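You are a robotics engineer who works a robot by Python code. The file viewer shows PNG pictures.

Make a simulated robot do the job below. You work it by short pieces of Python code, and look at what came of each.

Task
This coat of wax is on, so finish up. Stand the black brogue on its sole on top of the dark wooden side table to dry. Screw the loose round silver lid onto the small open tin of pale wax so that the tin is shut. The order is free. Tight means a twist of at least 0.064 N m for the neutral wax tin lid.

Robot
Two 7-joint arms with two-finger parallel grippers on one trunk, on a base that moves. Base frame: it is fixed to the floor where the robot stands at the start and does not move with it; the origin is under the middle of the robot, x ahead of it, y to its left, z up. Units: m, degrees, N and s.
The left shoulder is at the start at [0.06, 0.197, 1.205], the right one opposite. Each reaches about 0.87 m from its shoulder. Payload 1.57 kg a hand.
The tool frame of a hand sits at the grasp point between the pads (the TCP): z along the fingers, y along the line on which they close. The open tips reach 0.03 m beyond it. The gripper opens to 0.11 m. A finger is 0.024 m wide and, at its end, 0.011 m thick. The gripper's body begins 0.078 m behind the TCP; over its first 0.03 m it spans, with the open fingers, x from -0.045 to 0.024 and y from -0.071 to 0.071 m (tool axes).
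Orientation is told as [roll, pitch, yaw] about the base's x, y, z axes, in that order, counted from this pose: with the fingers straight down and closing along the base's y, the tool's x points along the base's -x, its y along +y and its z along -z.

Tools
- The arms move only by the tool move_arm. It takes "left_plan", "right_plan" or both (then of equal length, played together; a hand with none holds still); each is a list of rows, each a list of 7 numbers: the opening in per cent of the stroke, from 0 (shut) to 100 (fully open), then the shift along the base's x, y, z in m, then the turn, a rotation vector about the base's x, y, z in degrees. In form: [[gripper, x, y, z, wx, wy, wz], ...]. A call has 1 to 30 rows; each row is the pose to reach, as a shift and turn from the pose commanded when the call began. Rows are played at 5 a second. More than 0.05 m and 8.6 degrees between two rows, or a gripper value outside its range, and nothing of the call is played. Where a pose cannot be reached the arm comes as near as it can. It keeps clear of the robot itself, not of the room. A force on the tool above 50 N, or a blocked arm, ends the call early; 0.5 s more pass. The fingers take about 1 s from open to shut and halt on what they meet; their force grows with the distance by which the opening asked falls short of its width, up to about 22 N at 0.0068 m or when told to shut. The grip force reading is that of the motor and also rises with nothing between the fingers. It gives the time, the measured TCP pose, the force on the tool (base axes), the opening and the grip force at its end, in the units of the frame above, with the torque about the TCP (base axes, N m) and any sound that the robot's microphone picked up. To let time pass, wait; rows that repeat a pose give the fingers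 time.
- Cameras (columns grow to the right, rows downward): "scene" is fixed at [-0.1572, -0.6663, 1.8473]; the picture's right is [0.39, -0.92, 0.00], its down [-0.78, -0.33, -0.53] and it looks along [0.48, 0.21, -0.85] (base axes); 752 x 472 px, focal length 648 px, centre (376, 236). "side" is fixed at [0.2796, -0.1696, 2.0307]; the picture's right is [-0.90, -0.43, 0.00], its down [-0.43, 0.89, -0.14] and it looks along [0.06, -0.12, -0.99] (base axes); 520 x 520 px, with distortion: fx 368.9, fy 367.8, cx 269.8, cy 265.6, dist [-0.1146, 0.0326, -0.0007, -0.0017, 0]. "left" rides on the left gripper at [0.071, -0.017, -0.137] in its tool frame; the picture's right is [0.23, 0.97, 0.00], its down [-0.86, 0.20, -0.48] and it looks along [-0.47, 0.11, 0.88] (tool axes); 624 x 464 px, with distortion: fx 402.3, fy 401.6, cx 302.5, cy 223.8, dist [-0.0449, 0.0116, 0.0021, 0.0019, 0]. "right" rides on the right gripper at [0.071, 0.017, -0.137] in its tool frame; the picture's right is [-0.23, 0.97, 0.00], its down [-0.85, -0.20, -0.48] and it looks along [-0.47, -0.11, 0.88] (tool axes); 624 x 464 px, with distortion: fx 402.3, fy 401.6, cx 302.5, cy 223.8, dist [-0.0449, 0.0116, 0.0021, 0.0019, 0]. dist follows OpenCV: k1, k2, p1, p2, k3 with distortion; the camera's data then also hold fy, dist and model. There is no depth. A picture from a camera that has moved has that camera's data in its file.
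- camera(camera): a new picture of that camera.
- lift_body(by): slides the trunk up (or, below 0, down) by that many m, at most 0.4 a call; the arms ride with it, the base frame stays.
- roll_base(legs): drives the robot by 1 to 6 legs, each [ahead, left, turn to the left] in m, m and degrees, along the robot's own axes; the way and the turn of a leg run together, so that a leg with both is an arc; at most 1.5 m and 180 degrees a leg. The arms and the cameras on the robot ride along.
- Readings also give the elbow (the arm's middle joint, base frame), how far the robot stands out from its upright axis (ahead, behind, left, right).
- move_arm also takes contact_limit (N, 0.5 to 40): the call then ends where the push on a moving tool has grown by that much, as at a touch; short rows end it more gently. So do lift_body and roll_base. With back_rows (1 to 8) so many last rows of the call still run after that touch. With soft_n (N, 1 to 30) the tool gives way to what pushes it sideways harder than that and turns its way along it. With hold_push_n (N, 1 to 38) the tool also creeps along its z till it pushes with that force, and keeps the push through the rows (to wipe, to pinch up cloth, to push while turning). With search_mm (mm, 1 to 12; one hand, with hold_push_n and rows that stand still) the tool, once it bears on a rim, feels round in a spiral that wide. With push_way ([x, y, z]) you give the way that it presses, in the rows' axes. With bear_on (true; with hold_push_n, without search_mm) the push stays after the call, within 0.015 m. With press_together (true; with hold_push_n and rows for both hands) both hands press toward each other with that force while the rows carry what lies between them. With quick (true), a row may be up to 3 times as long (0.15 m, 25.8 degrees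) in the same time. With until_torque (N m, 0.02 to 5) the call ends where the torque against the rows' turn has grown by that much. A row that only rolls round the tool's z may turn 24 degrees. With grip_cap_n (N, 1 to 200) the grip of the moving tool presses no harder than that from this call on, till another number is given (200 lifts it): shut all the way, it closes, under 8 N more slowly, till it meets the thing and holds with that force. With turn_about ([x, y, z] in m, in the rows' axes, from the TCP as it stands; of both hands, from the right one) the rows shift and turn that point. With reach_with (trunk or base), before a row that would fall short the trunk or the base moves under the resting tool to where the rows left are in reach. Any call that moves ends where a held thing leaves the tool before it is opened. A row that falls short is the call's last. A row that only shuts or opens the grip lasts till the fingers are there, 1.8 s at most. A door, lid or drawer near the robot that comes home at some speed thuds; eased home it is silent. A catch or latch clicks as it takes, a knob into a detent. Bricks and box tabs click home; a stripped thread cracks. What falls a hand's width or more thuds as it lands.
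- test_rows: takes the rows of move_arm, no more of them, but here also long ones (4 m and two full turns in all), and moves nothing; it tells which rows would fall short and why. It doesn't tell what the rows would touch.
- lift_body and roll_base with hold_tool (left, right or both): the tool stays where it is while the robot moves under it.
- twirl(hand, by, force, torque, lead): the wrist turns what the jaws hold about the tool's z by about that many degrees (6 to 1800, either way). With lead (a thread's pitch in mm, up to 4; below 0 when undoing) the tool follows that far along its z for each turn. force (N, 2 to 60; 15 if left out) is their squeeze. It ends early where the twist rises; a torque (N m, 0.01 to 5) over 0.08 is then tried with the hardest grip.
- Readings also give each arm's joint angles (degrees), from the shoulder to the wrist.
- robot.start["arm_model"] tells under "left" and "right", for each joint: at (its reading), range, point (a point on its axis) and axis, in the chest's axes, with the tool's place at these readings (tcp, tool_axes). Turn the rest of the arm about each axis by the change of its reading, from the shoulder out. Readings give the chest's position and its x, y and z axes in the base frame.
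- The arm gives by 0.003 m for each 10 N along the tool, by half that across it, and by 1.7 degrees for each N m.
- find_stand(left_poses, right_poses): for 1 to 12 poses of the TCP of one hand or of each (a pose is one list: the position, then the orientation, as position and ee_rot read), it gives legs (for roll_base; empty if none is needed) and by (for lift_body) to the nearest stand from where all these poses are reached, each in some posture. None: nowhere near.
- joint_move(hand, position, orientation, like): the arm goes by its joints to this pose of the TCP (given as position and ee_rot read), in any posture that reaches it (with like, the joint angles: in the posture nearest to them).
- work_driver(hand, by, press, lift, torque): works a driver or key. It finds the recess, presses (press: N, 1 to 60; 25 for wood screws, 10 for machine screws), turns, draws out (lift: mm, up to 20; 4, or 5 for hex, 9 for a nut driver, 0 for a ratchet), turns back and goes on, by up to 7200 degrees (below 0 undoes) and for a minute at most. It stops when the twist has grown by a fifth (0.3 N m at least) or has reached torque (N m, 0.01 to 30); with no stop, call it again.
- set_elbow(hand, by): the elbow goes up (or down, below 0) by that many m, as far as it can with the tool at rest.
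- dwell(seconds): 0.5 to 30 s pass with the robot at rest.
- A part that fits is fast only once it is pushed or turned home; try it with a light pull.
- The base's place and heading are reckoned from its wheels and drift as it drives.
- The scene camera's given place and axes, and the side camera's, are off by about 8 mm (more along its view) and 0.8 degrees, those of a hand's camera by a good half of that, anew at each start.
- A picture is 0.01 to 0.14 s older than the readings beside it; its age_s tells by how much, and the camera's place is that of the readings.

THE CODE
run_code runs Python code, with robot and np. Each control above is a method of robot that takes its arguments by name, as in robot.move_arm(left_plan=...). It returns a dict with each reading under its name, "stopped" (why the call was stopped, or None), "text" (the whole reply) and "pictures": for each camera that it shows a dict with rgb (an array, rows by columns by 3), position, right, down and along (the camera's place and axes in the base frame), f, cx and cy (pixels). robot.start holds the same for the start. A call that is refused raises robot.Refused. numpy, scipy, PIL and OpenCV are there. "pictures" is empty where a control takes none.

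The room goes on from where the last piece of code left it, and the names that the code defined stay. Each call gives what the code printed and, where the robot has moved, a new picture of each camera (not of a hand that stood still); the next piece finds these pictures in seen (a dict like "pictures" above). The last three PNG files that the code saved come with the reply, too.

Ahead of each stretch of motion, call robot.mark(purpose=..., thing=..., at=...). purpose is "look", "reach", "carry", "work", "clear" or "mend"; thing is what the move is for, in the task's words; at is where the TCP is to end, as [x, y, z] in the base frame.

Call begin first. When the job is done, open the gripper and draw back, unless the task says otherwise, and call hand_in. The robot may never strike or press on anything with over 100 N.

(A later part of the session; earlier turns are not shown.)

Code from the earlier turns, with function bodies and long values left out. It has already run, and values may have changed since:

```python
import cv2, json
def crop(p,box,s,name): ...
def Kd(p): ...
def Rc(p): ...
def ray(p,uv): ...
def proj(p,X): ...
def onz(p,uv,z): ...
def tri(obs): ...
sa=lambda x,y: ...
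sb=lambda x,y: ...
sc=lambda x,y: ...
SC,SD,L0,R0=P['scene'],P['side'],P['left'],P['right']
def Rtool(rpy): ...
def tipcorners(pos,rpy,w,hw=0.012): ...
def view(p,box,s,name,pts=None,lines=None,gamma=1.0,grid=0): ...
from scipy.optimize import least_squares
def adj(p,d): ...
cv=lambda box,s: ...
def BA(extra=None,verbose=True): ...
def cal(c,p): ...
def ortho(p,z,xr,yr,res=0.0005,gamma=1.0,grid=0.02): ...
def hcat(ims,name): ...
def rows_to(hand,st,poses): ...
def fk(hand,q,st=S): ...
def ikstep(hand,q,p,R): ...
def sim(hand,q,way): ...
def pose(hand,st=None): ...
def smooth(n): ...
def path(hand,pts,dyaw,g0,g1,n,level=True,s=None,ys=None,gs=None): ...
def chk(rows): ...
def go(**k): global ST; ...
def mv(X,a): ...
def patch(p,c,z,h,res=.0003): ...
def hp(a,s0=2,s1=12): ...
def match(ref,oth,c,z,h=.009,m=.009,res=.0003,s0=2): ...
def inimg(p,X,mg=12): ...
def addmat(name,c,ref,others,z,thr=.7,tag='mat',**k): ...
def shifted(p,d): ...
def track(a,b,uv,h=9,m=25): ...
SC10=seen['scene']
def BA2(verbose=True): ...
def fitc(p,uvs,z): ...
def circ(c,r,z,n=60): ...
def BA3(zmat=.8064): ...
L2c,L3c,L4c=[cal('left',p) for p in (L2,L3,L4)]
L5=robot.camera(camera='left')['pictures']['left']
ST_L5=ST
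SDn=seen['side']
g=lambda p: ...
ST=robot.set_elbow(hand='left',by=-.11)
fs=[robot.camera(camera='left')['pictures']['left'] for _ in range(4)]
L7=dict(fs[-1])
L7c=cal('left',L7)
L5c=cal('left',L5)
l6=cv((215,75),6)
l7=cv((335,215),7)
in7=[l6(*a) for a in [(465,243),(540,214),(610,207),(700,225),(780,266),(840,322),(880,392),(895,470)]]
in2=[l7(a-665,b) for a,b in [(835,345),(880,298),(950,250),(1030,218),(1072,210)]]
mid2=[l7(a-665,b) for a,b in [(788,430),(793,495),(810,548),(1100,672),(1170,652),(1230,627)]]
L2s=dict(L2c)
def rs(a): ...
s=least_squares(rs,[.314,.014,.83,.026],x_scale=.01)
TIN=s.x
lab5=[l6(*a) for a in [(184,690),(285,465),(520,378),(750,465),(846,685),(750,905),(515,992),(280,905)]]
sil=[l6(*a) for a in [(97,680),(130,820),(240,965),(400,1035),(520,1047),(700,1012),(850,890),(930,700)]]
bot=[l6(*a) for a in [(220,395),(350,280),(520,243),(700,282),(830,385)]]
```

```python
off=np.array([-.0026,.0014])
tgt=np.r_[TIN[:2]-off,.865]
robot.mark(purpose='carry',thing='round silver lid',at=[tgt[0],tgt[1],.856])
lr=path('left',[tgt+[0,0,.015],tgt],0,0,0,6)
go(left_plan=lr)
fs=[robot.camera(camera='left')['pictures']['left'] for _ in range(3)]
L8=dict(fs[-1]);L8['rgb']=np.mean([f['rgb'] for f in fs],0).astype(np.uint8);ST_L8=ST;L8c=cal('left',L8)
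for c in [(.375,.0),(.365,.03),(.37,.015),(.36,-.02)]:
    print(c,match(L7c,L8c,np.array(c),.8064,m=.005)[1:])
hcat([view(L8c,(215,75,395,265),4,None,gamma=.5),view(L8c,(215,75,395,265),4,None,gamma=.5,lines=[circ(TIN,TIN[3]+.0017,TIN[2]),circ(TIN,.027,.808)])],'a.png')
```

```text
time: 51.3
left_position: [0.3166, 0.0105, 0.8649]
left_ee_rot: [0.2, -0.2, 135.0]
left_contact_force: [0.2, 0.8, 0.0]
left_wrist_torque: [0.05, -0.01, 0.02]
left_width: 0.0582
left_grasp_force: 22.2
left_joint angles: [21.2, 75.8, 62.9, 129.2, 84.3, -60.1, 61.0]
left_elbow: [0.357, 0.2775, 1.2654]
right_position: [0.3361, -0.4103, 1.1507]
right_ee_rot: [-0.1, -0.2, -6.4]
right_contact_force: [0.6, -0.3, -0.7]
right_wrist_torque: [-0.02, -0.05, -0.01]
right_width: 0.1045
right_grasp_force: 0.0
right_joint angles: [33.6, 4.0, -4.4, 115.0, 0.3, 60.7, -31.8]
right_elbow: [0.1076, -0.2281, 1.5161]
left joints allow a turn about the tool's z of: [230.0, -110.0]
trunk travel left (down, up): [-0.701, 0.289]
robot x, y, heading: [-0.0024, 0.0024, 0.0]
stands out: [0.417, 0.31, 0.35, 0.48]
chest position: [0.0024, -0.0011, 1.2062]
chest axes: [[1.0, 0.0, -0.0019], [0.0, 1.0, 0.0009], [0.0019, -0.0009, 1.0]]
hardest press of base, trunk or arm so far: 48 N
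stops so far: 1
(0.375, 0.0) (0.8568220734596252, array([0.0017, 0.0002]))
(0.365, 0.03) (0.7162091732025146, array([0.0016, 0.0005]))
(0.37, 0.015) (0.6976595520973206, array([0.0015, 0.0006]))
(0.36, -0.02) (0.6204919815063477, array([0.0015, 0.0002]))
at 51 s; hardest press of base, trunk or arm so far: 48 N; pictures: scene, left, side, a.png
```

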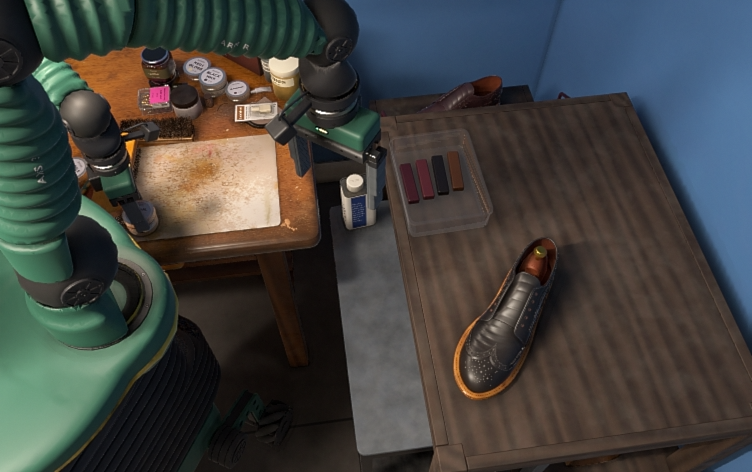

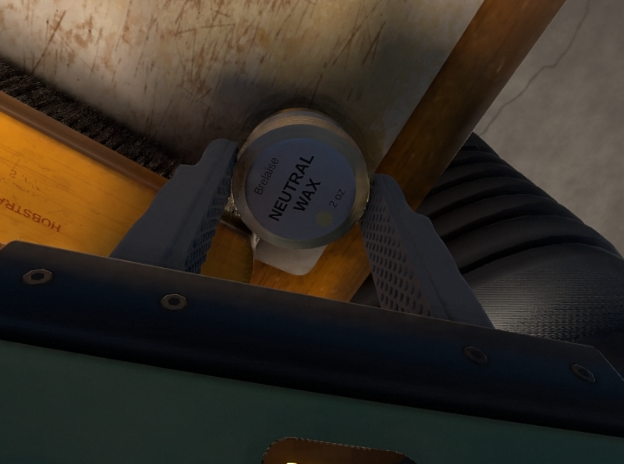

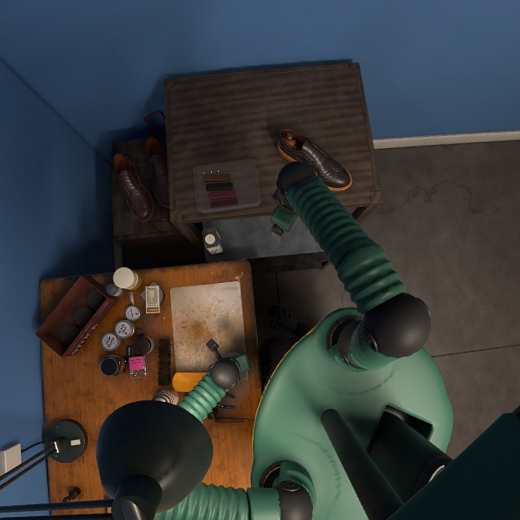

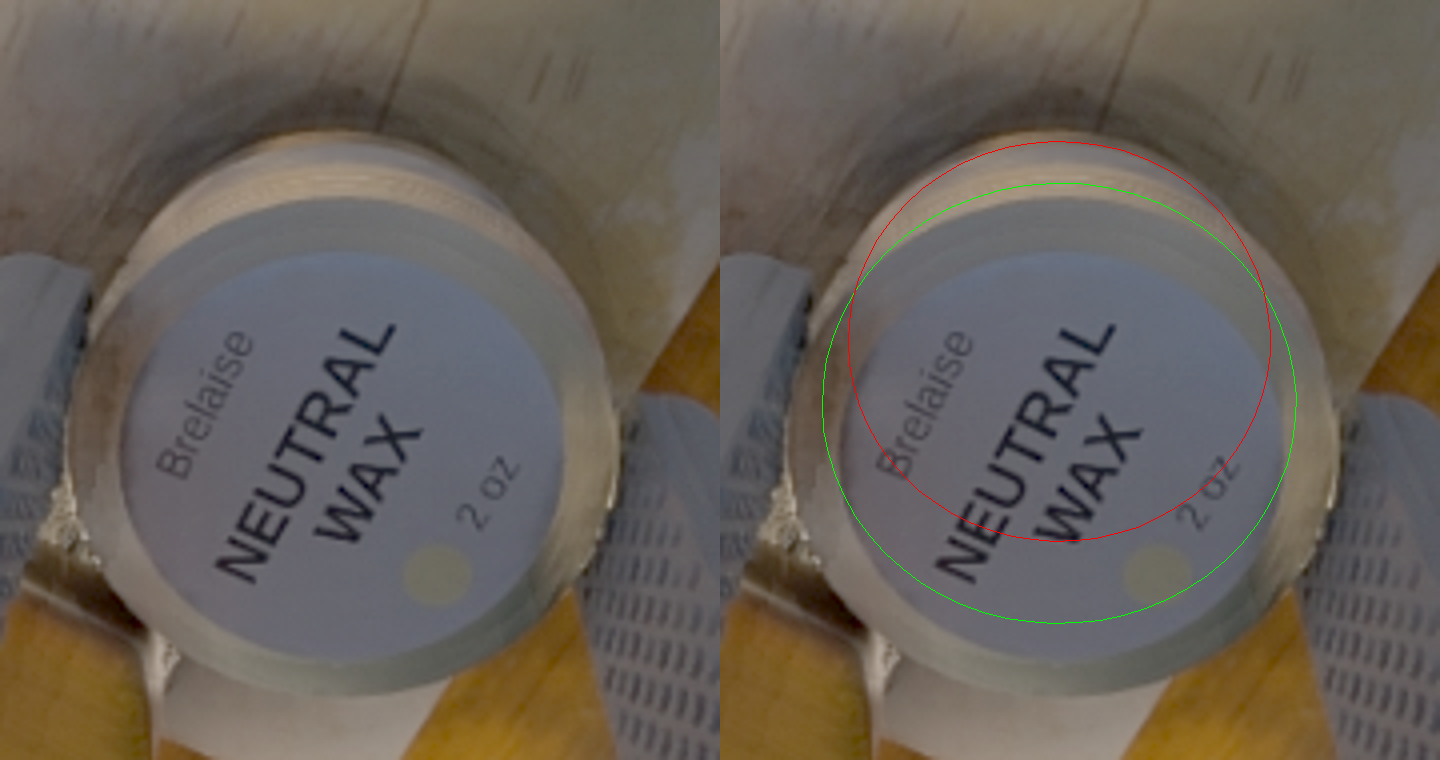

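```python
def snap(n=3):
    fs=[robot.camera(camera='left')['pictures']['left'] for _ in range(n)]
    p=dict(fs[-1]);p['rgb']=np.mean([f['rgb'] for f in fs],0).astype(np.uint8);return p
def lid_in(pc):
    # lid centre from its fixed place in the picture
    z=pc['position'][2]-(L5c['position'][2]-.8165); return fitc(pc,lab5,z)[0]
def offs(pc):
    ds=[match(L7c,pc,np.array(c),.8064,m=.006)[1:] for c in [(.375,.0),(.365,.03),(.37,.015),(.36,-.02)]]
    d=np.median([b for a,b in ds if a>.5],0); return TIN[:2]+d-lid_in(pc),[round(a,2) for a,b in ds]
e,_=offs(L8c);print(e)
robot.mark(purpose='carry',thing='round silver lid',at=[.319,.012,.856])
go(left_plan=[[0,e[0]*.6,e[1]*.6,-.001,0,0,0],[0,e[0],e[1],-.002,-.15,.1,0],[0,e[0],e[1],-.002,-.15,.1,0]])
L9=snap();L9c=cal('left',L9);print(offs(L9c))
```

```text
[0.0014 0.001 ]
time: 52.5
left_position: [0.3199, 0.0122, 0.864]
left_ee_rot: [0.1, -0.2, 135.1]
left_contact_force: [0.9, -0.1, -0.6]
left_wrist_torque: [-0.03, -0.04, 0.0]
left_width: 0.0582
left_grasp_force: 22.1
left_joint angles: [21.3, 76.0, 62.5, 128.8, 84.0, -59.9, 60.7]
left_elbow: [0.3564, 0.28, 1.2648]
right_position: [0.336, -0.4102, 1.1508]
right_ee_rot: [-0.1, -0.2, -6.4]
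right_contact_force: [-0.2, 1.5, 0.0]
right_wrist_torque: [-0.02, 0.02, 0.04]
right_width: 0.1045
right_grasp_force: 0.1
right_joint angles: [33.6, 4.0, -4.4, 114.9, 0.3, 60.7, -31.8]
right_elbow: [0.1076, -0.2281, 1.5161]
left joints allow a turn about the tool's z of: [230.0, -110.0]
trunk travel left (down, up): [-0.701, 0.289]
robot x, y, heading: [-0.0024, 0.0024, 0.0]
stands out: [0.417, 0.31, 0.35, 0.48]
chest position: [0.0023, -0.001, 1.2062]
chest axes: [[1.0, 0.0, -0.0018], [0.0, 1.0, 0.0008], [0.0018, -0.0008, 1.0]]
hardest press of base, trunk or arm so far: 48 N
stops so far: 1
(array([-0.0006, -0.0006]), [0.82, 0.72, 0.73, 0.65])
at 53 s; hardest press of base, trunk or arm so far: 48 N; pictures: scene, side
```

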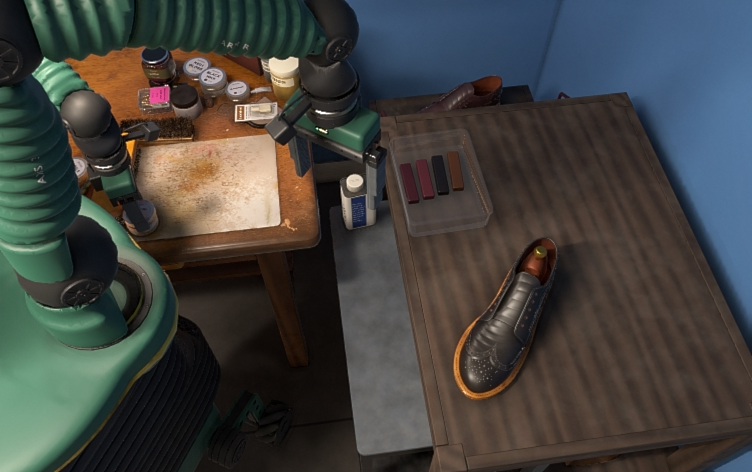

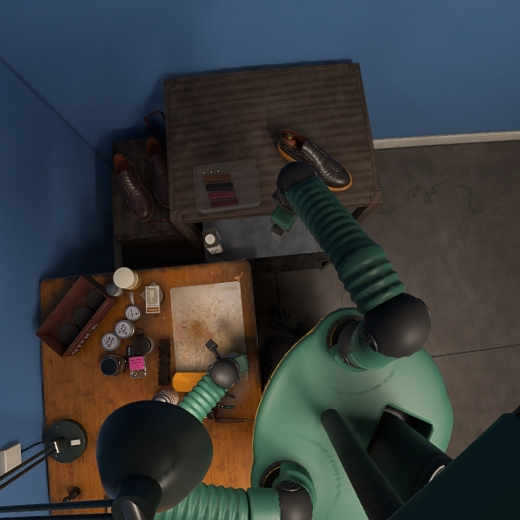

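```python
robot.mark(purpose='carry',thing='round silver lid',at=[.319,.012,.855])
go(left_plan=[[0,-.0004,-.0004,-.0015*(i+1),0,0,0] for i in range(11)],contact_limit=4)
L10=snap();L10c=cal('left',L10);print(offs(L10c),L10['position'][2]-L5['position'][2])
for uv in [(324,218),(293,188),(266,177)]: print(track(L9,L10,uv,m=6))
view(L10c,(200,75,410,285),5,'a.png',gamma=.5)
```

```text
time: 54.1
left_position: [0.3181, 0.0108, 0.8588]
left_ee_rot: [0.1, -0.2, 135.1]
left_contact_force: [0.4, 0.0, 1.3]
left_wrist_torque: [0.05, 0.02, -0.03]
left_width: 0.0582
left_grasp_force: 21.6
left_joint angles: [20.7, 76.5, 61.8, 128.5, 83.2, -59.7, 61.3]
left_elbow: [0.3545, 0.2792, 1.262]
right_position: [0.336, -0.4102, 1.1508]
right_ee_rot: [-0.1, -0.1, -6.4]
right_contact_force: [-0.3, 0.3, 1.1]
right_wrist_torque: [0.0, -0.01, 0.01]
right_width: 0.1045
right_grasp_force: 0.1
right_joint angles: [33.6, 4.0, -4.4, 114.9, 0.3, 60.8, -31.8]
right_elbow: [0.1076, -0.2281, 1.5161]
left joints allow a turn about the tool's z of: [230.0, -110.0]
trunk travel left (down, up): [-0.702, 0.288]
robot x, y, heading: [-0.0024, 0.0024, 0.0]
stands out: [0.418, 0.31, 0.348, 0.48]
chest position: [0.0022, -0.001, 1.2062]
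chest axes: [[1.0, 0.0, -0.0018], [0.0, 1.0, 0.0008], [0.0018, -0.0008, 1.0]]
hardest press of base, trunk or arm so far: 48 N
stops so far: 1
stopped in row 5 (left hand): the force on the tool changed by as much as was asked; the commanded pose now lies on the row's line, as far along as the tool got
(array([0.0007, 0.0009]), [0.84, 0.76, 0.75, 0.51]) 0.021299999999999986
((0, 0), 0.9)
((0, 0), 1.0)
((0, 0), 0.96)
at 54 s; hardest press of base, trunk or arm so far: 48 N; pictures: scene, left, side, a.png
```

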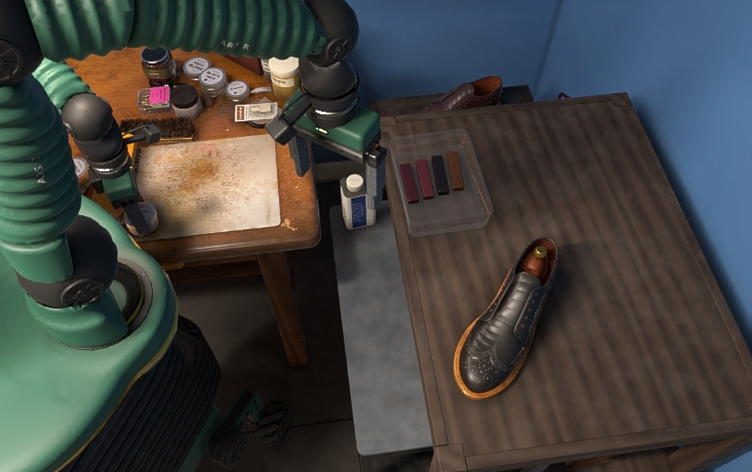

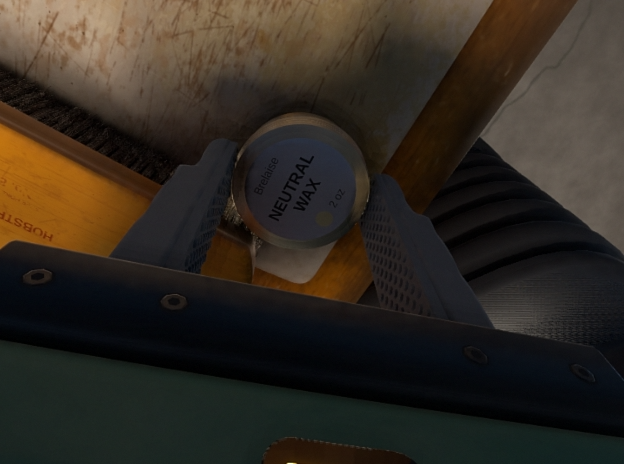

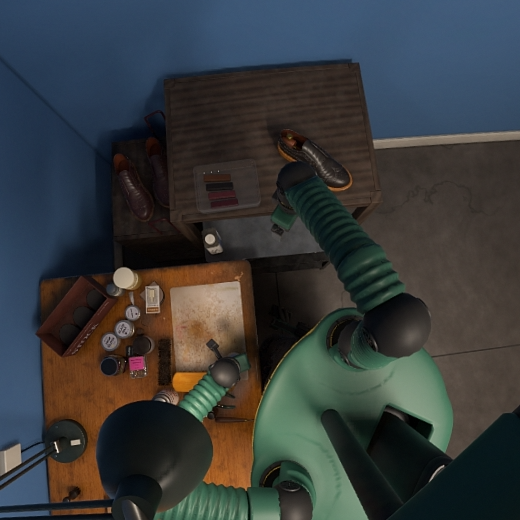

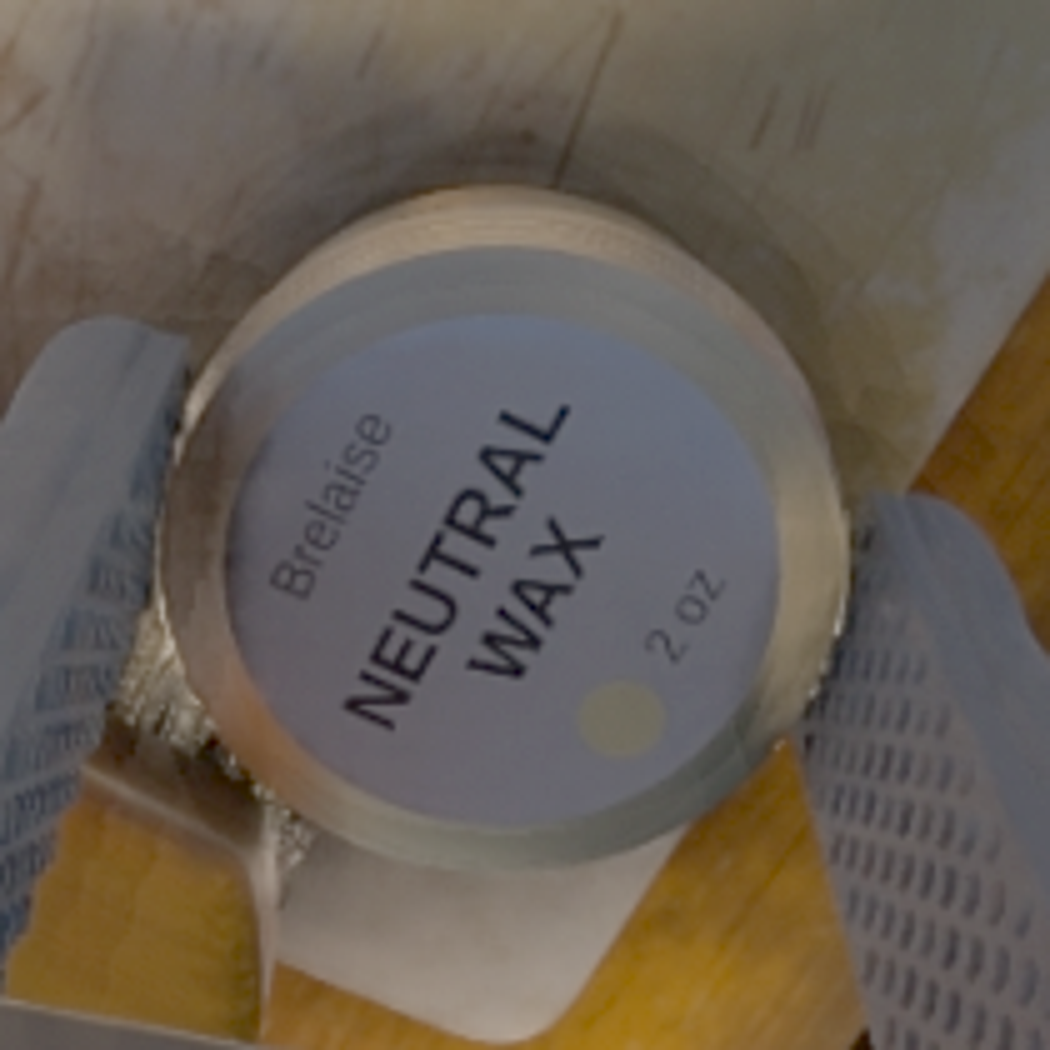

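```python
robot.mark(purpose='work',thing='round silver lid',at=[.319,.012,.855])
go(left_plan=[[0,0,0,0,0,0,0]]*3,hold_push_n=8,search_mm=3)
L11=snap();L11c=cal('left',L11);print(offs(L11c),L11['position'][2]-L5['position'][2])
for uv in [(324,218),(293,188),(266,177)]: print(track(L9,L11,uv,m=6))
view(L11c,(200,75,410,285),5,'a.png',gamma=.5)
hcat([view(SC10,(112,188,172,248),9,None,gamma=.6),view(seen['scene'],(112,188,172,248),9,None,gamma=.6)],'b.png')
```

```text
time: 71.3
left_position: [0.3208, 0.0114, 0.8523]
left_ee_rot: [0.4, 0.2, 135.7]
left_contact_force: [-1.6, 2.1, 7.3]
left_mean force: [-0.08, 0.11, 7.53]
left_wrist_torque: [0.02, -0.04, 0.03]
left_width: 0.0582
left_grasp_force: 21.8
left_joint angles: [19.5, 75.8, 59.6, 127.6, 82.8, -57.1, 62.0]
left_elbow: [0.3562, 0.2718, 1.2635]
right_position: [0.3357, -0.4097, 1.1511]
right_ee_rot: [-0.2, -0.2, -6.4]
right_contact_force: [0.2, -0.2, 0.1]
right_mean force: [0.01, -0.01, 0.04]
right_wrist_torque: [0.01, -0.02, 0.03]
right_width: 0.1045
right_grasp_force: 0.0
right_joint angles: [33.6, 4.1, -4.4, 114.9, 0.3, 60.8, -31.8]
right_elbow: [0.1076, -0.2281, 1.5161]
left joints allow a turn about the tool's z of: [230.0, -110.0]
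the left tool went since the first touch: [0.003, 0.0002, -0.005]
trunk travel left (down, up): [-0.702, 0.288]
robot x, y, heading: [-0.0025, 0.0025, 0.0]
stands out: [0.419, 0.31, 0.343, 0.48]
chest position: [0.0008, -0.0005, 1.2051]
chest axes: [[1.0, 0.0001, -0.0012], [-0.0001, 1.0, 0.0004], [0.0012, -0.0004, 1.0]]
hardest press of base, trunk or arm so far: 48 N
stops so far: 1
(array([-0.0024,  0.0017]), [0.82, 0.72, 0.81, 0.48]) 0.015599999999999947
((0, 0), 0.84)
((0, 0), 0.94)
((0, 0), 0.87)
at 71 s; hardest press of base, trunk or arm so far: 48 N; pictures: scene, left, side, a.png, b.png
```

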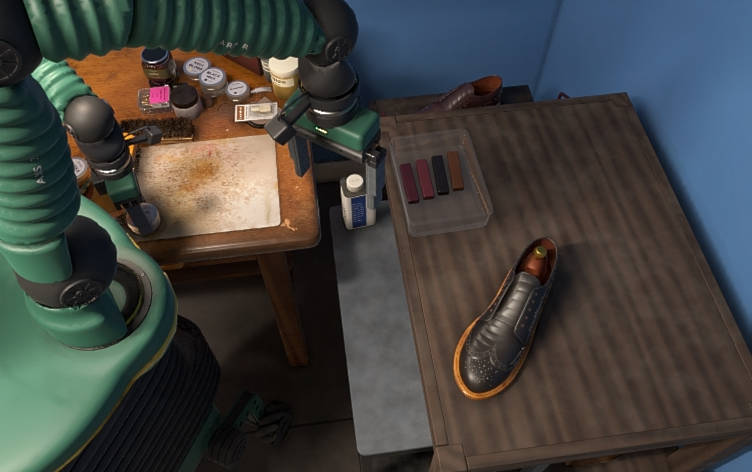

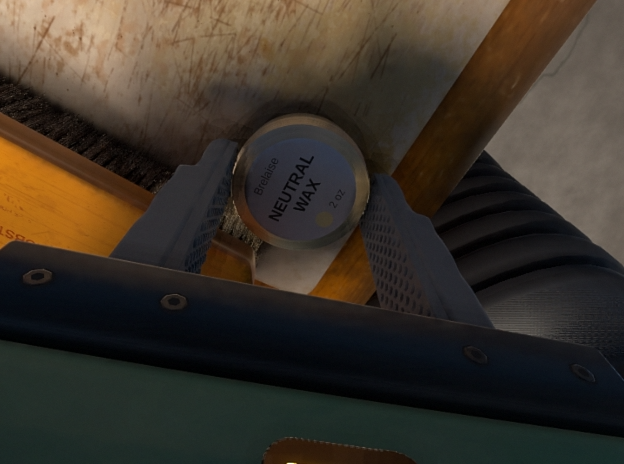

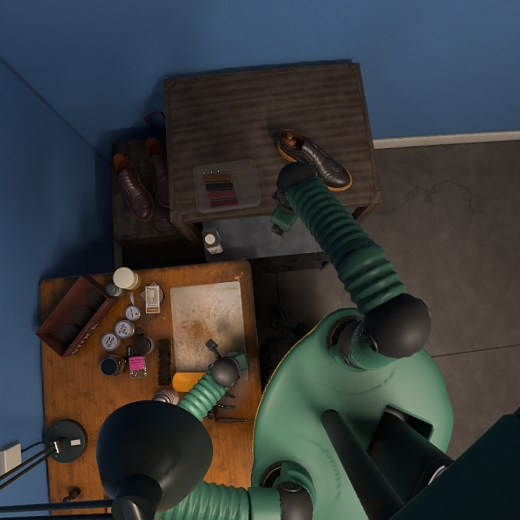

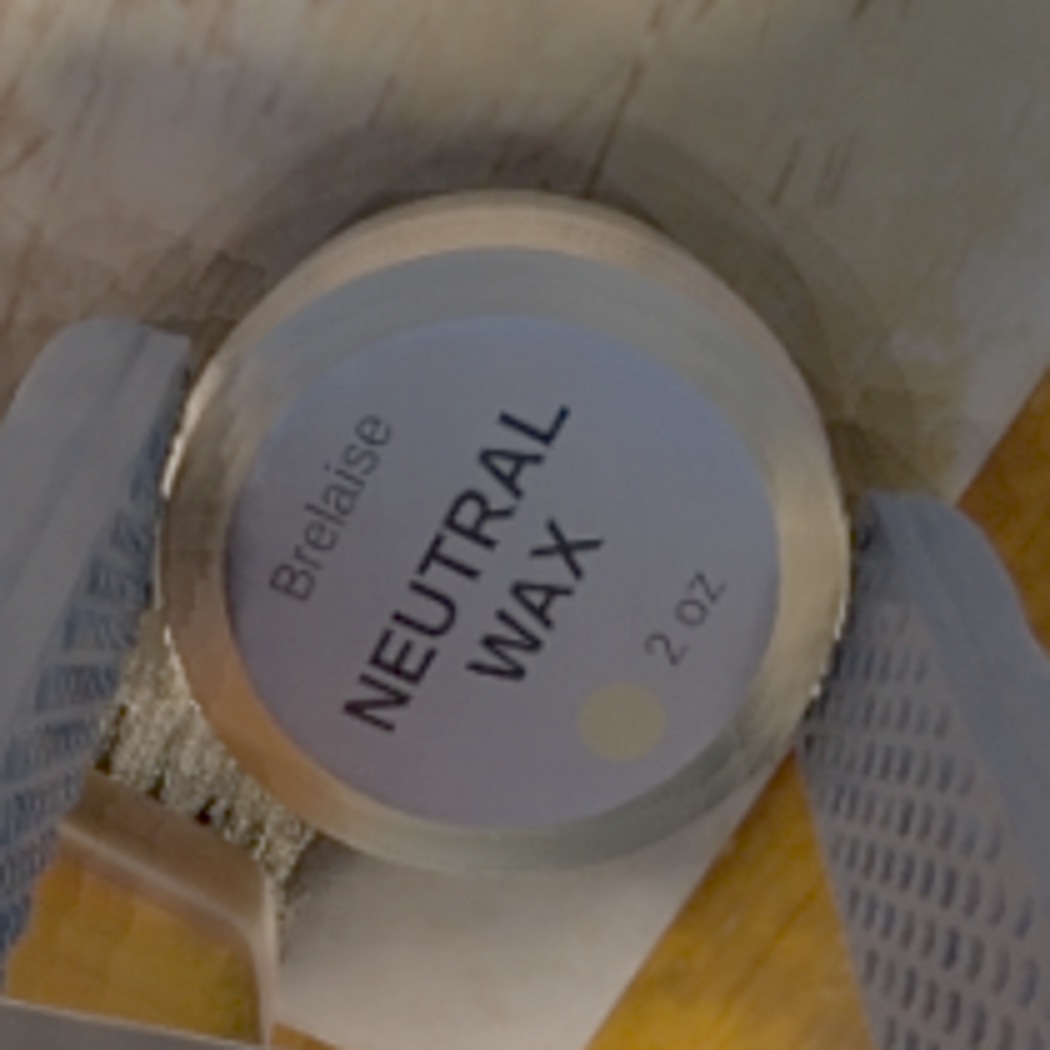

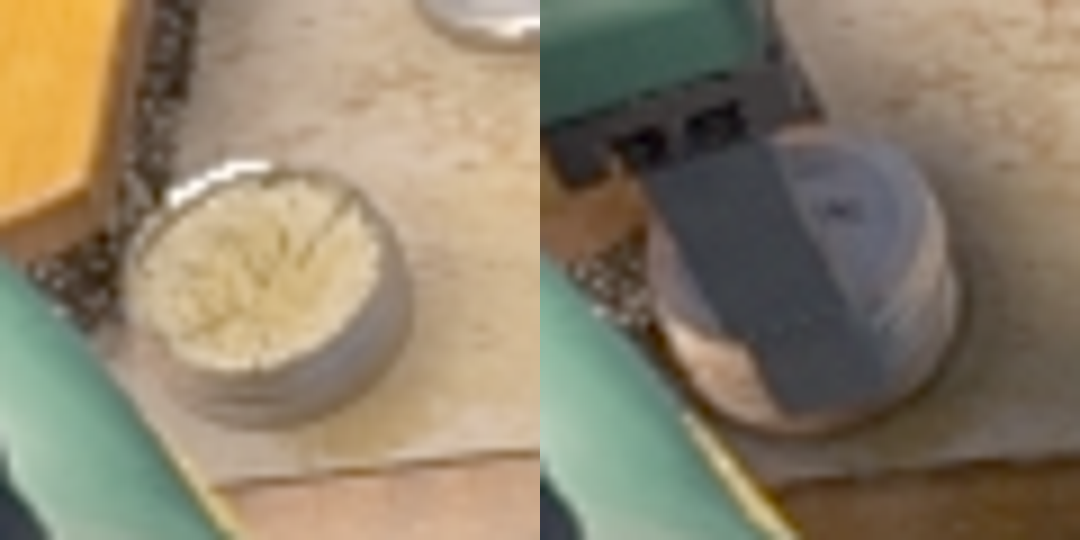

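```python
c=robot.camera(camera='left');print(list(c.keys()));print(c['text'])
d=.024*np.array([np.cos(np.radians(-52)),np.sin(np.radians(-52))])
robot.mark(purpose='work',thing='tin of pale wax, clear of the brush',at=[.3208+d[0],.0114+d[1],.853])
rows=[[0,0,0,0,0,0,0]]+[[0,float(d[0]*s),float(d[1]*s),0,float(-.4*s),float(-.2*s),0] for s in smooth(6)]
go(left_plan=rows,hold_push_n=4)
L12=snap();L12c=cal('left',L12)
for uv in [(324,218),(293,188),(266,177)]: print(track(L9,L12,uv,m=6))
hcat([view(L12c,(180,60,430,310),3,None,gamma=.5),view(robot.camera(camera='scene')['pictures']['scene'],(112,178,192,258),9,None,gamma=.6)],'a.png')
```

```text
['stopped', 'text', 'taken', 'pictures']
taken
time: 73.0
left_position: [0.3376, -0.0092, 0.851]
left_ee_rot: [0.3, 0.4, 135.2]
left_contact_force: [-0.6, 1.0, 4.7]
left_wrist_torque: [0.09, 0.01, -0.01]
left_width: 0.0582
left_grasp_force: 21.9
left_joint angles: [17.0, 76.5, 60.4, 122.9, 85.3, -57.5, 59.0]
left_elbow: [0.3632, 0.2563, 1.2597]
right_position: [0.3357, -0.4103, 1.151]
right_ee_rot: [-0.1, -0.2, -6.4]
right_contact_force: [0.6, 0.2, -0.8]
right_wrist_torque: [-0.02, 0.02, 0.02]
right_width: 0.1045
right_grasp_force: 0.0
right_joint angles: [33.6, 4.0, -4.4, 114.9, 0.3, 60.8, -31.8]
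right_elbow: [0.1076, -0.2281, 1.5161]
left joints allow a turn about the tool's z of: [230.0, -110.0]
trunk travel left (down, up): [-0.702, 0.288]
robot x, y, heading: [-0.0024, 0.0024, 0.0]
stands out: [0.425, 0.31, 0.328, 0.48]
chest position: [0.0028, -0.0014, 1.2055]
chest axes: [[1.0, 0.0, -0.0014], [0.0, 1.0, 0.0009], [0.0014, -0.0009, 1.0]]
hardest press of base, trunk or arm so far: 48 N
stops so far: 1
((0, 1), 0.87)
((0, 0), 0.91)
((0, 0), 0.88)
at 73 s; hardest press of base, trunk or arm so far: 48 N; pictures: scene, left, side, a.png
```

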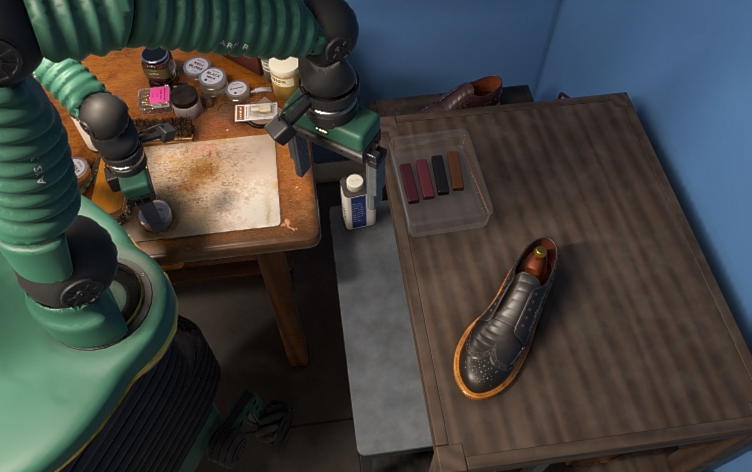

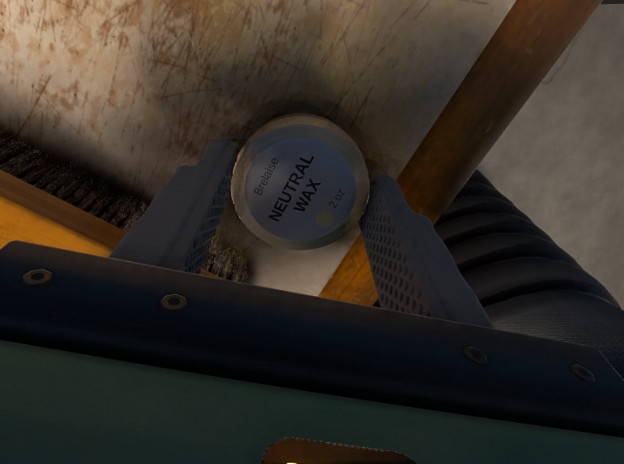

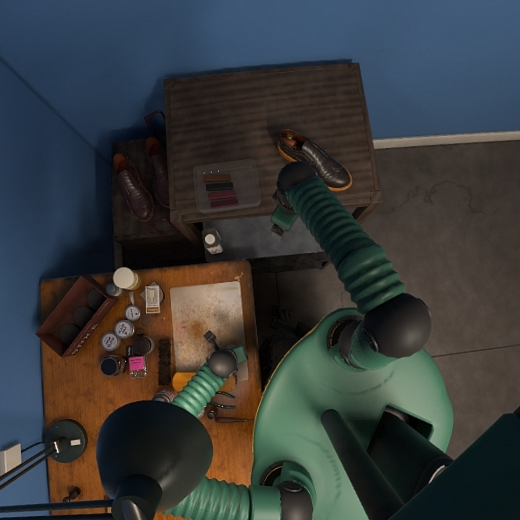

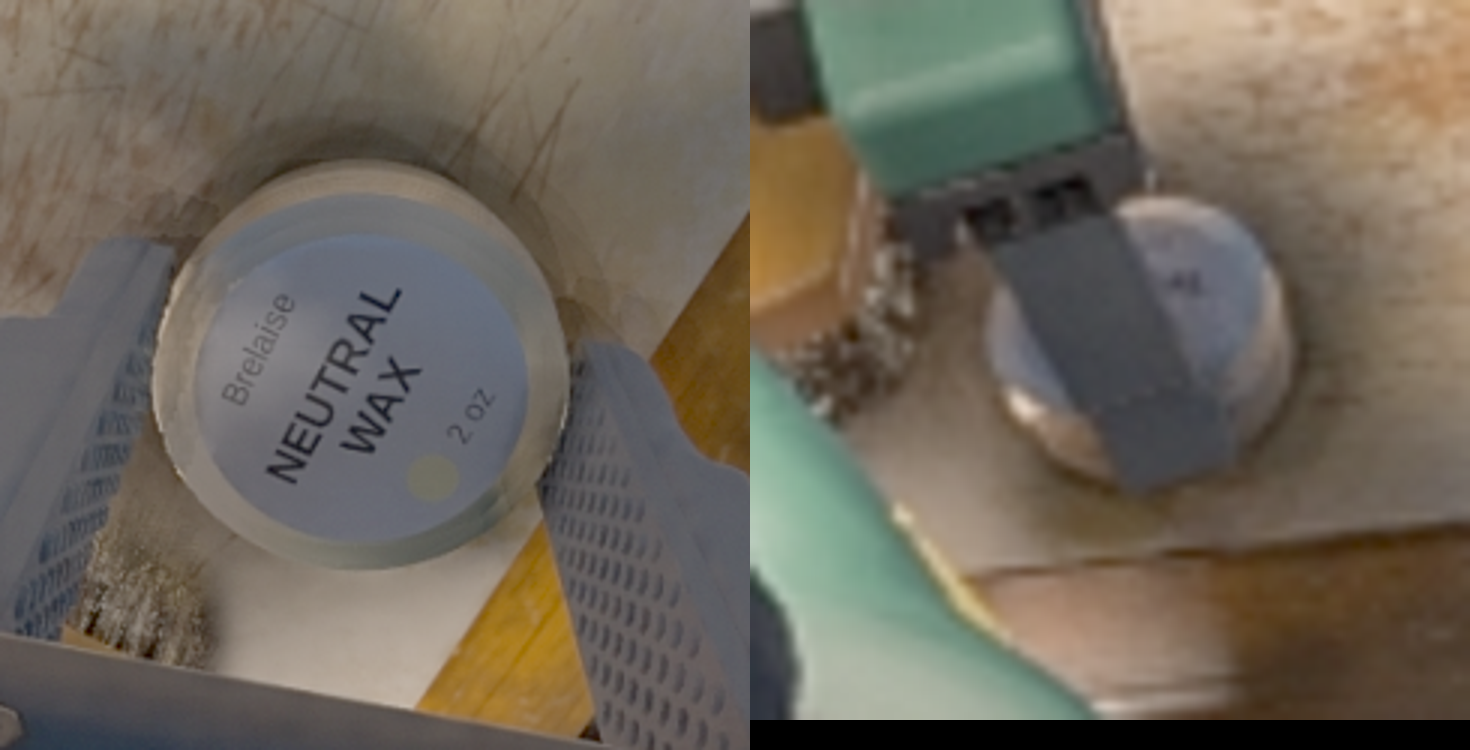

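```python
def turnrows(total,n,g=0):
    w=np.ones(n);w[0]=.4;w[1]=.8;w[-1]=.5;a=np.cumsum(w)/w.sum()*total
    return [[g,0,0,0,0,0,float(x)] for x in a]
rows=[[0,0,0,0,0,0,0]]*2+turnrows(-215,28)
print(chk(rows)); print(robot.test_rows(left_plan=rows)['text'])
q=sim('left',ST['left_joint angles'],[(ST['left_position'],135),(ST['left_position'],30),(ST['left_position'],-80)])
robot.mark(purpose='work',thing='round silver lid',at=[.333,-.008,.85])
go(left_plan=rows,hold_push_n=12,until_torque=.12,turn_about=[-.0026,.0014,0])
L13=snap();L13c=cal('left',L13)
hcat([view(L13c,(180,60,430,310),3,None,gamma=.5),view(robot.camera(camera='scene')['pictures']['scene'],(112,178,192,258),9,None,gamma=.6)],'a.png')
```

```text
(30, np.float64(0.0), np.float64(8.05))
every row is in reach
[0.3376, -0.0092, 0.851] 30 q [ 15.  75.  59. 122.  88. -56. -47.] elbow [0.361 0.246 1.271]
[0.3376, -0.0092, 0.851] -80 q [  14.   73.   57.  122.   88.  -54. -157.] elbow [0.36  0.241 1.278]
time: 80.1
left_position: [0.3333, -0.0053, 0.8509]
left_ee_rot: [0.2, 0.6, -79.3]
left_contact_force: [0.6, -0.2, 11.9]
left_wrist_torque: [0.03, 0.01, 0.13]
left_width: 0.0582
left_grasp_force: 22.0
left_joint angles: [11.6, 69.6, 54.1, 123.1, 89.4, -50.0, -154.2]
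left_elbow: [0.363, 0.2293, 1.2967]
right_position: [0.3354, -0.4105, 1.151]
right_ee_rot: [-0.1, -0.2, -6.4]
right_contact_force: [-0.1, 1.2, -0.3]
right_wrist_torque: [0.0, 0.0, -0.03]
right_width: 0.1045
right_grasp_force: 0.1
right_joint angles: [33.6, 4.1, -4.4, 114.9, 0.3, 60.8, -31.7]
right_elbow: [0.1076, -0.2281, 1.5161]
left joints allow a turn about the tool's z of: [10.0, -330.0]
trunk travel left (down, up): [-0.702, 0.288]
robot x, y, heading: [-0.0024, 0.0024, 0.0]
stands out: [0.424, 0.31, 0.302, 0.48]
chest position: [0.0013, -0.0013, 1.2062]
chest axes: [[1.0, 0.0, -0.0009], [0.0, 1.0, 0.001], [0.0009, -0.001, 1.0]]
hardest press of base, trunk or arm so far: 48 N
stops so far: 1
at 80 s; hardest press of base, trunk or arm so far: 48 N; pictures: scene, left, side, a.png
```

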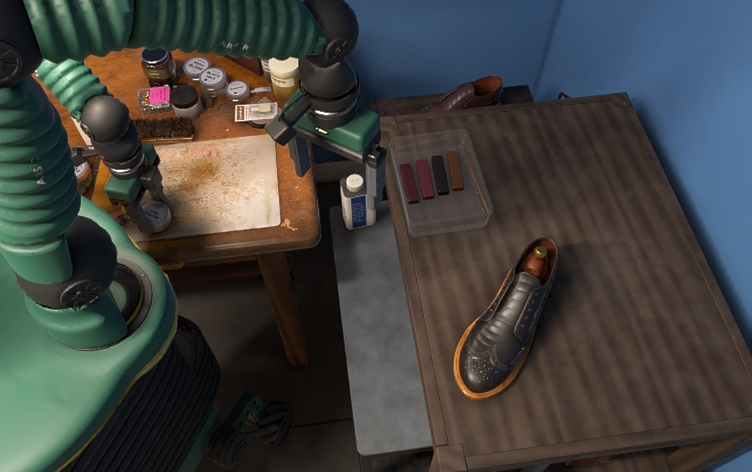

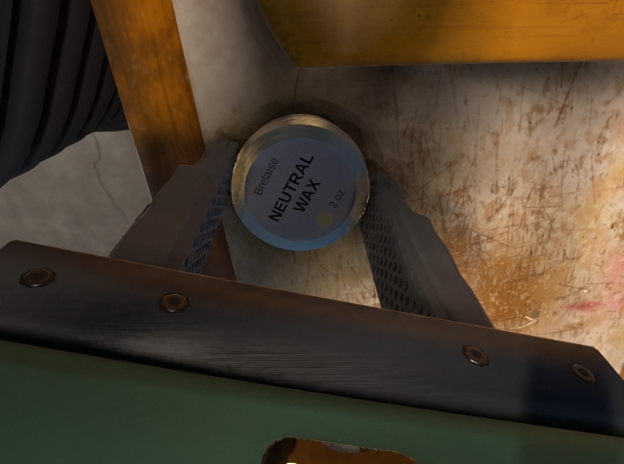

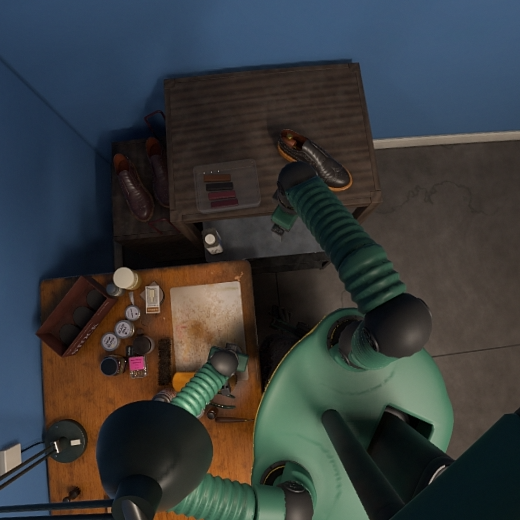

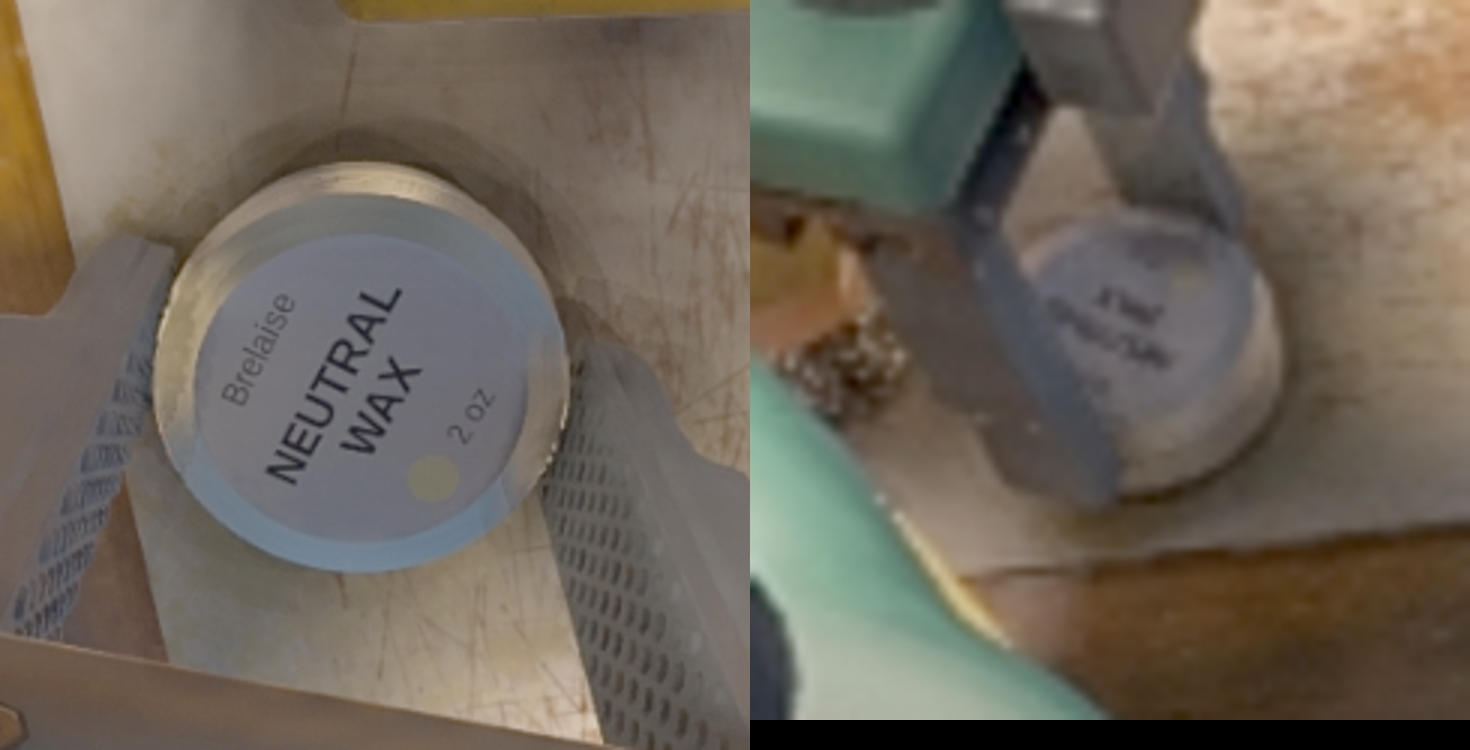

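```python
ZM=.8064
def handmask(pc,X,lidheld=True):
    u,v=proj(pc,X)[0]
    if not(14<u<610 and 14<v<300): return False
    if v>225+u*.175: return False
    return True
def pnp(pc,refs,step=.012,thr=.8,show=False,h=.006):
    q=pc
    for it in range(3):
        Xs=[];U=[]
        for x in np.arange(.29,.53,step):
            for y in np.arange(-.13,.11,step):
                X=np.array([x,y,ZM])
                # keep to the mat
                a=(x-.4186)*.866+(y+.229)*.5; b=-(x-.4186)*.5+(y+.229)*.866
                if not(.008<a<.225 and .01<b<.262): continue
                if not handmask(q,X): continue
                best=None
                for ref,bad in refs:
                    if not handmask(ref,X) or bad(x,y): continue
                    uv,mx,dv=match(ref,q,X[:2],ZM,h=h,m=.006 if it==0 else .002,s0=1.5)
                    if mx>thr and (best is None or mx>best[1]): best=(uv,mx)
                if best: Xs.append(X);U.append(best[0])
        Xs=np.array(Xs);U=np.array(U)
        s=least_squares(lambda d:np.r_[(proj(adj(q,d),Xs)-U).ravel()/.2],np.zeros(6),x_scale=.001,loss='cauchy')
        q=adj(q,s.x)
        if it==1: break
    r=np.abs(s.fun*.2); sd=np.sqrt(np.diag(np.linalg.inv(s.jac.T@s.jac)))
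    return q,len(Xs),np.median(r).round(2),sd
bad2=lambda x,y:np.hypot(x-.423,y-.019)<.04 or np.hypot(x-.312,y-.018)<.04
REF=[(L2c,bad2)]
import time;t0=time.time()
q5,n,r,sd=pnp(L5c,REF);print(n,r,sd,time.time()-t0)
c5=np.r_[fitc(q5,lab5,ZM+.010)[0],ZM+.010]; lidcam=Rc(q5).T@(c5-q5['position']); upcam=Rc(q5).T@np.array([0,0,1.])
Q={}
for nm,pc in [('L9',L9c),('L10',L10c),('L11',L11c),('L12',L12c),('L13',L13c)]:
    q,n,r,sd=pnp(pc,REF);Q[nm]=q;print(nm,n,r,'lid top',q['position']+Rc(q)@lidcam,'tilt',np.degrees((Rc(q)@upcam)[:2]),sd[:3])
```

```text
82 0.1 [0.0001 0.0002 0.0001 0.0009 0.0005 0.0003] 0.7035887241363525
L9 14 0.1 lid top [0.3192 0.0126 0.8443] tilt [ 0.7853 -0.1725] [0.0008 0.002  0.0008]
L10 14 0.11 lid top [0.3176 0.0117 0.8391] tilt [0.4102 0.2827] [0.0006 0.0018 0.0007]
L11 15 0.08 lid top [0.3206 0.011  0.8321] tilt [0.3271 0.6466] [0.0005 0.0017 0.0006]
L12 16 0.12 lid top [ 0.3353 -0.0065  0.8318] tilt [-0.0757  0.9217] [0.0004 0.0013 0.0005]
L13 31 0.07 lid top [ 0.3341 -0.0062  0.8302] tilt [-0.2051 -0.7746] [0.0002 0.0003 0.0002]
at 80 s; hardest press of base, trunk or arm so far: 48 N; pictures: none, as the robot has not moved
```

```python
robot.mark(purpose='work',thing='round silver lid',at=[.3346,-.0079,.852])
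up=.0046
rows=[[0,0,0,.002,0,0,0],[0,0,0,.0036,0,0,0],[62,0,0,.0036,0,0,0],[62,.00135,-.0026,up,0,0,0]]
rows+=[[62,.00135,-.0026,up,0,0,float(180*s)] for s in smooth(12)]
print(chk(rows))
go(left_plan=rows)
L14=snap();L14c=cal('left',L14)
q14,n,r,sd=pnp(L14c,REF);print(n,r,q14['position'],L14c['position'],sd[:3])
hcat([view(L14c,(180,60,430,310),3,None,gamma=.5),view(robot.camera(camera='scene')['pictures']['scene'],(112,178,192,258),9,None,gamma=.6)],'a.png')
```

```text
(16, np.float64(0.0031), np.float64(22.79))
time: 85.1
left_position: [0.3328, -0.0061, 0.8513]
left_ee_rot: [0.4, 0.7, 100.2]
left_contact_force: [0.0, 0.8, -0.6]
left_wrist_torque: [0.02, -0.03, 0.01]
left_width: 0.0681
left_grasp_force: 0.0
left_joint angles: [11.9, 68.6, 53.2, 123.4, 89.8, -47.5, 24.5]
left_elbow: [0.3559, 0.2312, 1.3013]
right_position: [0.336, -0.4104, 1.1508]
right_ee_rot: [-0.1, -0.1, -6.4]
right_contact_force: [0.6, 0.6, 0.1]
right_wrist_torque: [0.0, -0.02, 0.01]
right_width: 0.1045
right_grasp_force: 0.1
right_joint angles: [33.6, 4.1, -4.4, 115.1, 0.3, 60.6, -31.8]
right_elbow: [0.1058, -0.2313, 1.5154]
left joints allow a turn about the tool's z of: [190.0, -140.0]
trunk travel left (down, up): [-0.702, 0.288]
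robot x, y, heading: [-0.0024, 0.0024, 0.0]
stands out: [0.426, 0.31, 0.304, 0.48]
chest position: [0.0021, -0.0006, 1.2071]
chest axes: [[1.0, 0.0, -0.0019], [0.0, 1.0, 0.001], [0.0019, -0.001, 1.0]]
hardest press of base, trunk or arm so far: 48 N
stops so far: 1
21 0.11 [ 0.3613 -0.0677  0.9884] [ 0.3635 -0.0669  0.9898] [0.0005 0.0004 0.0003]
at 85 s; hardest press of base, trunk or arm so far: 48 N; pictures: scene, left, side, a.png
```

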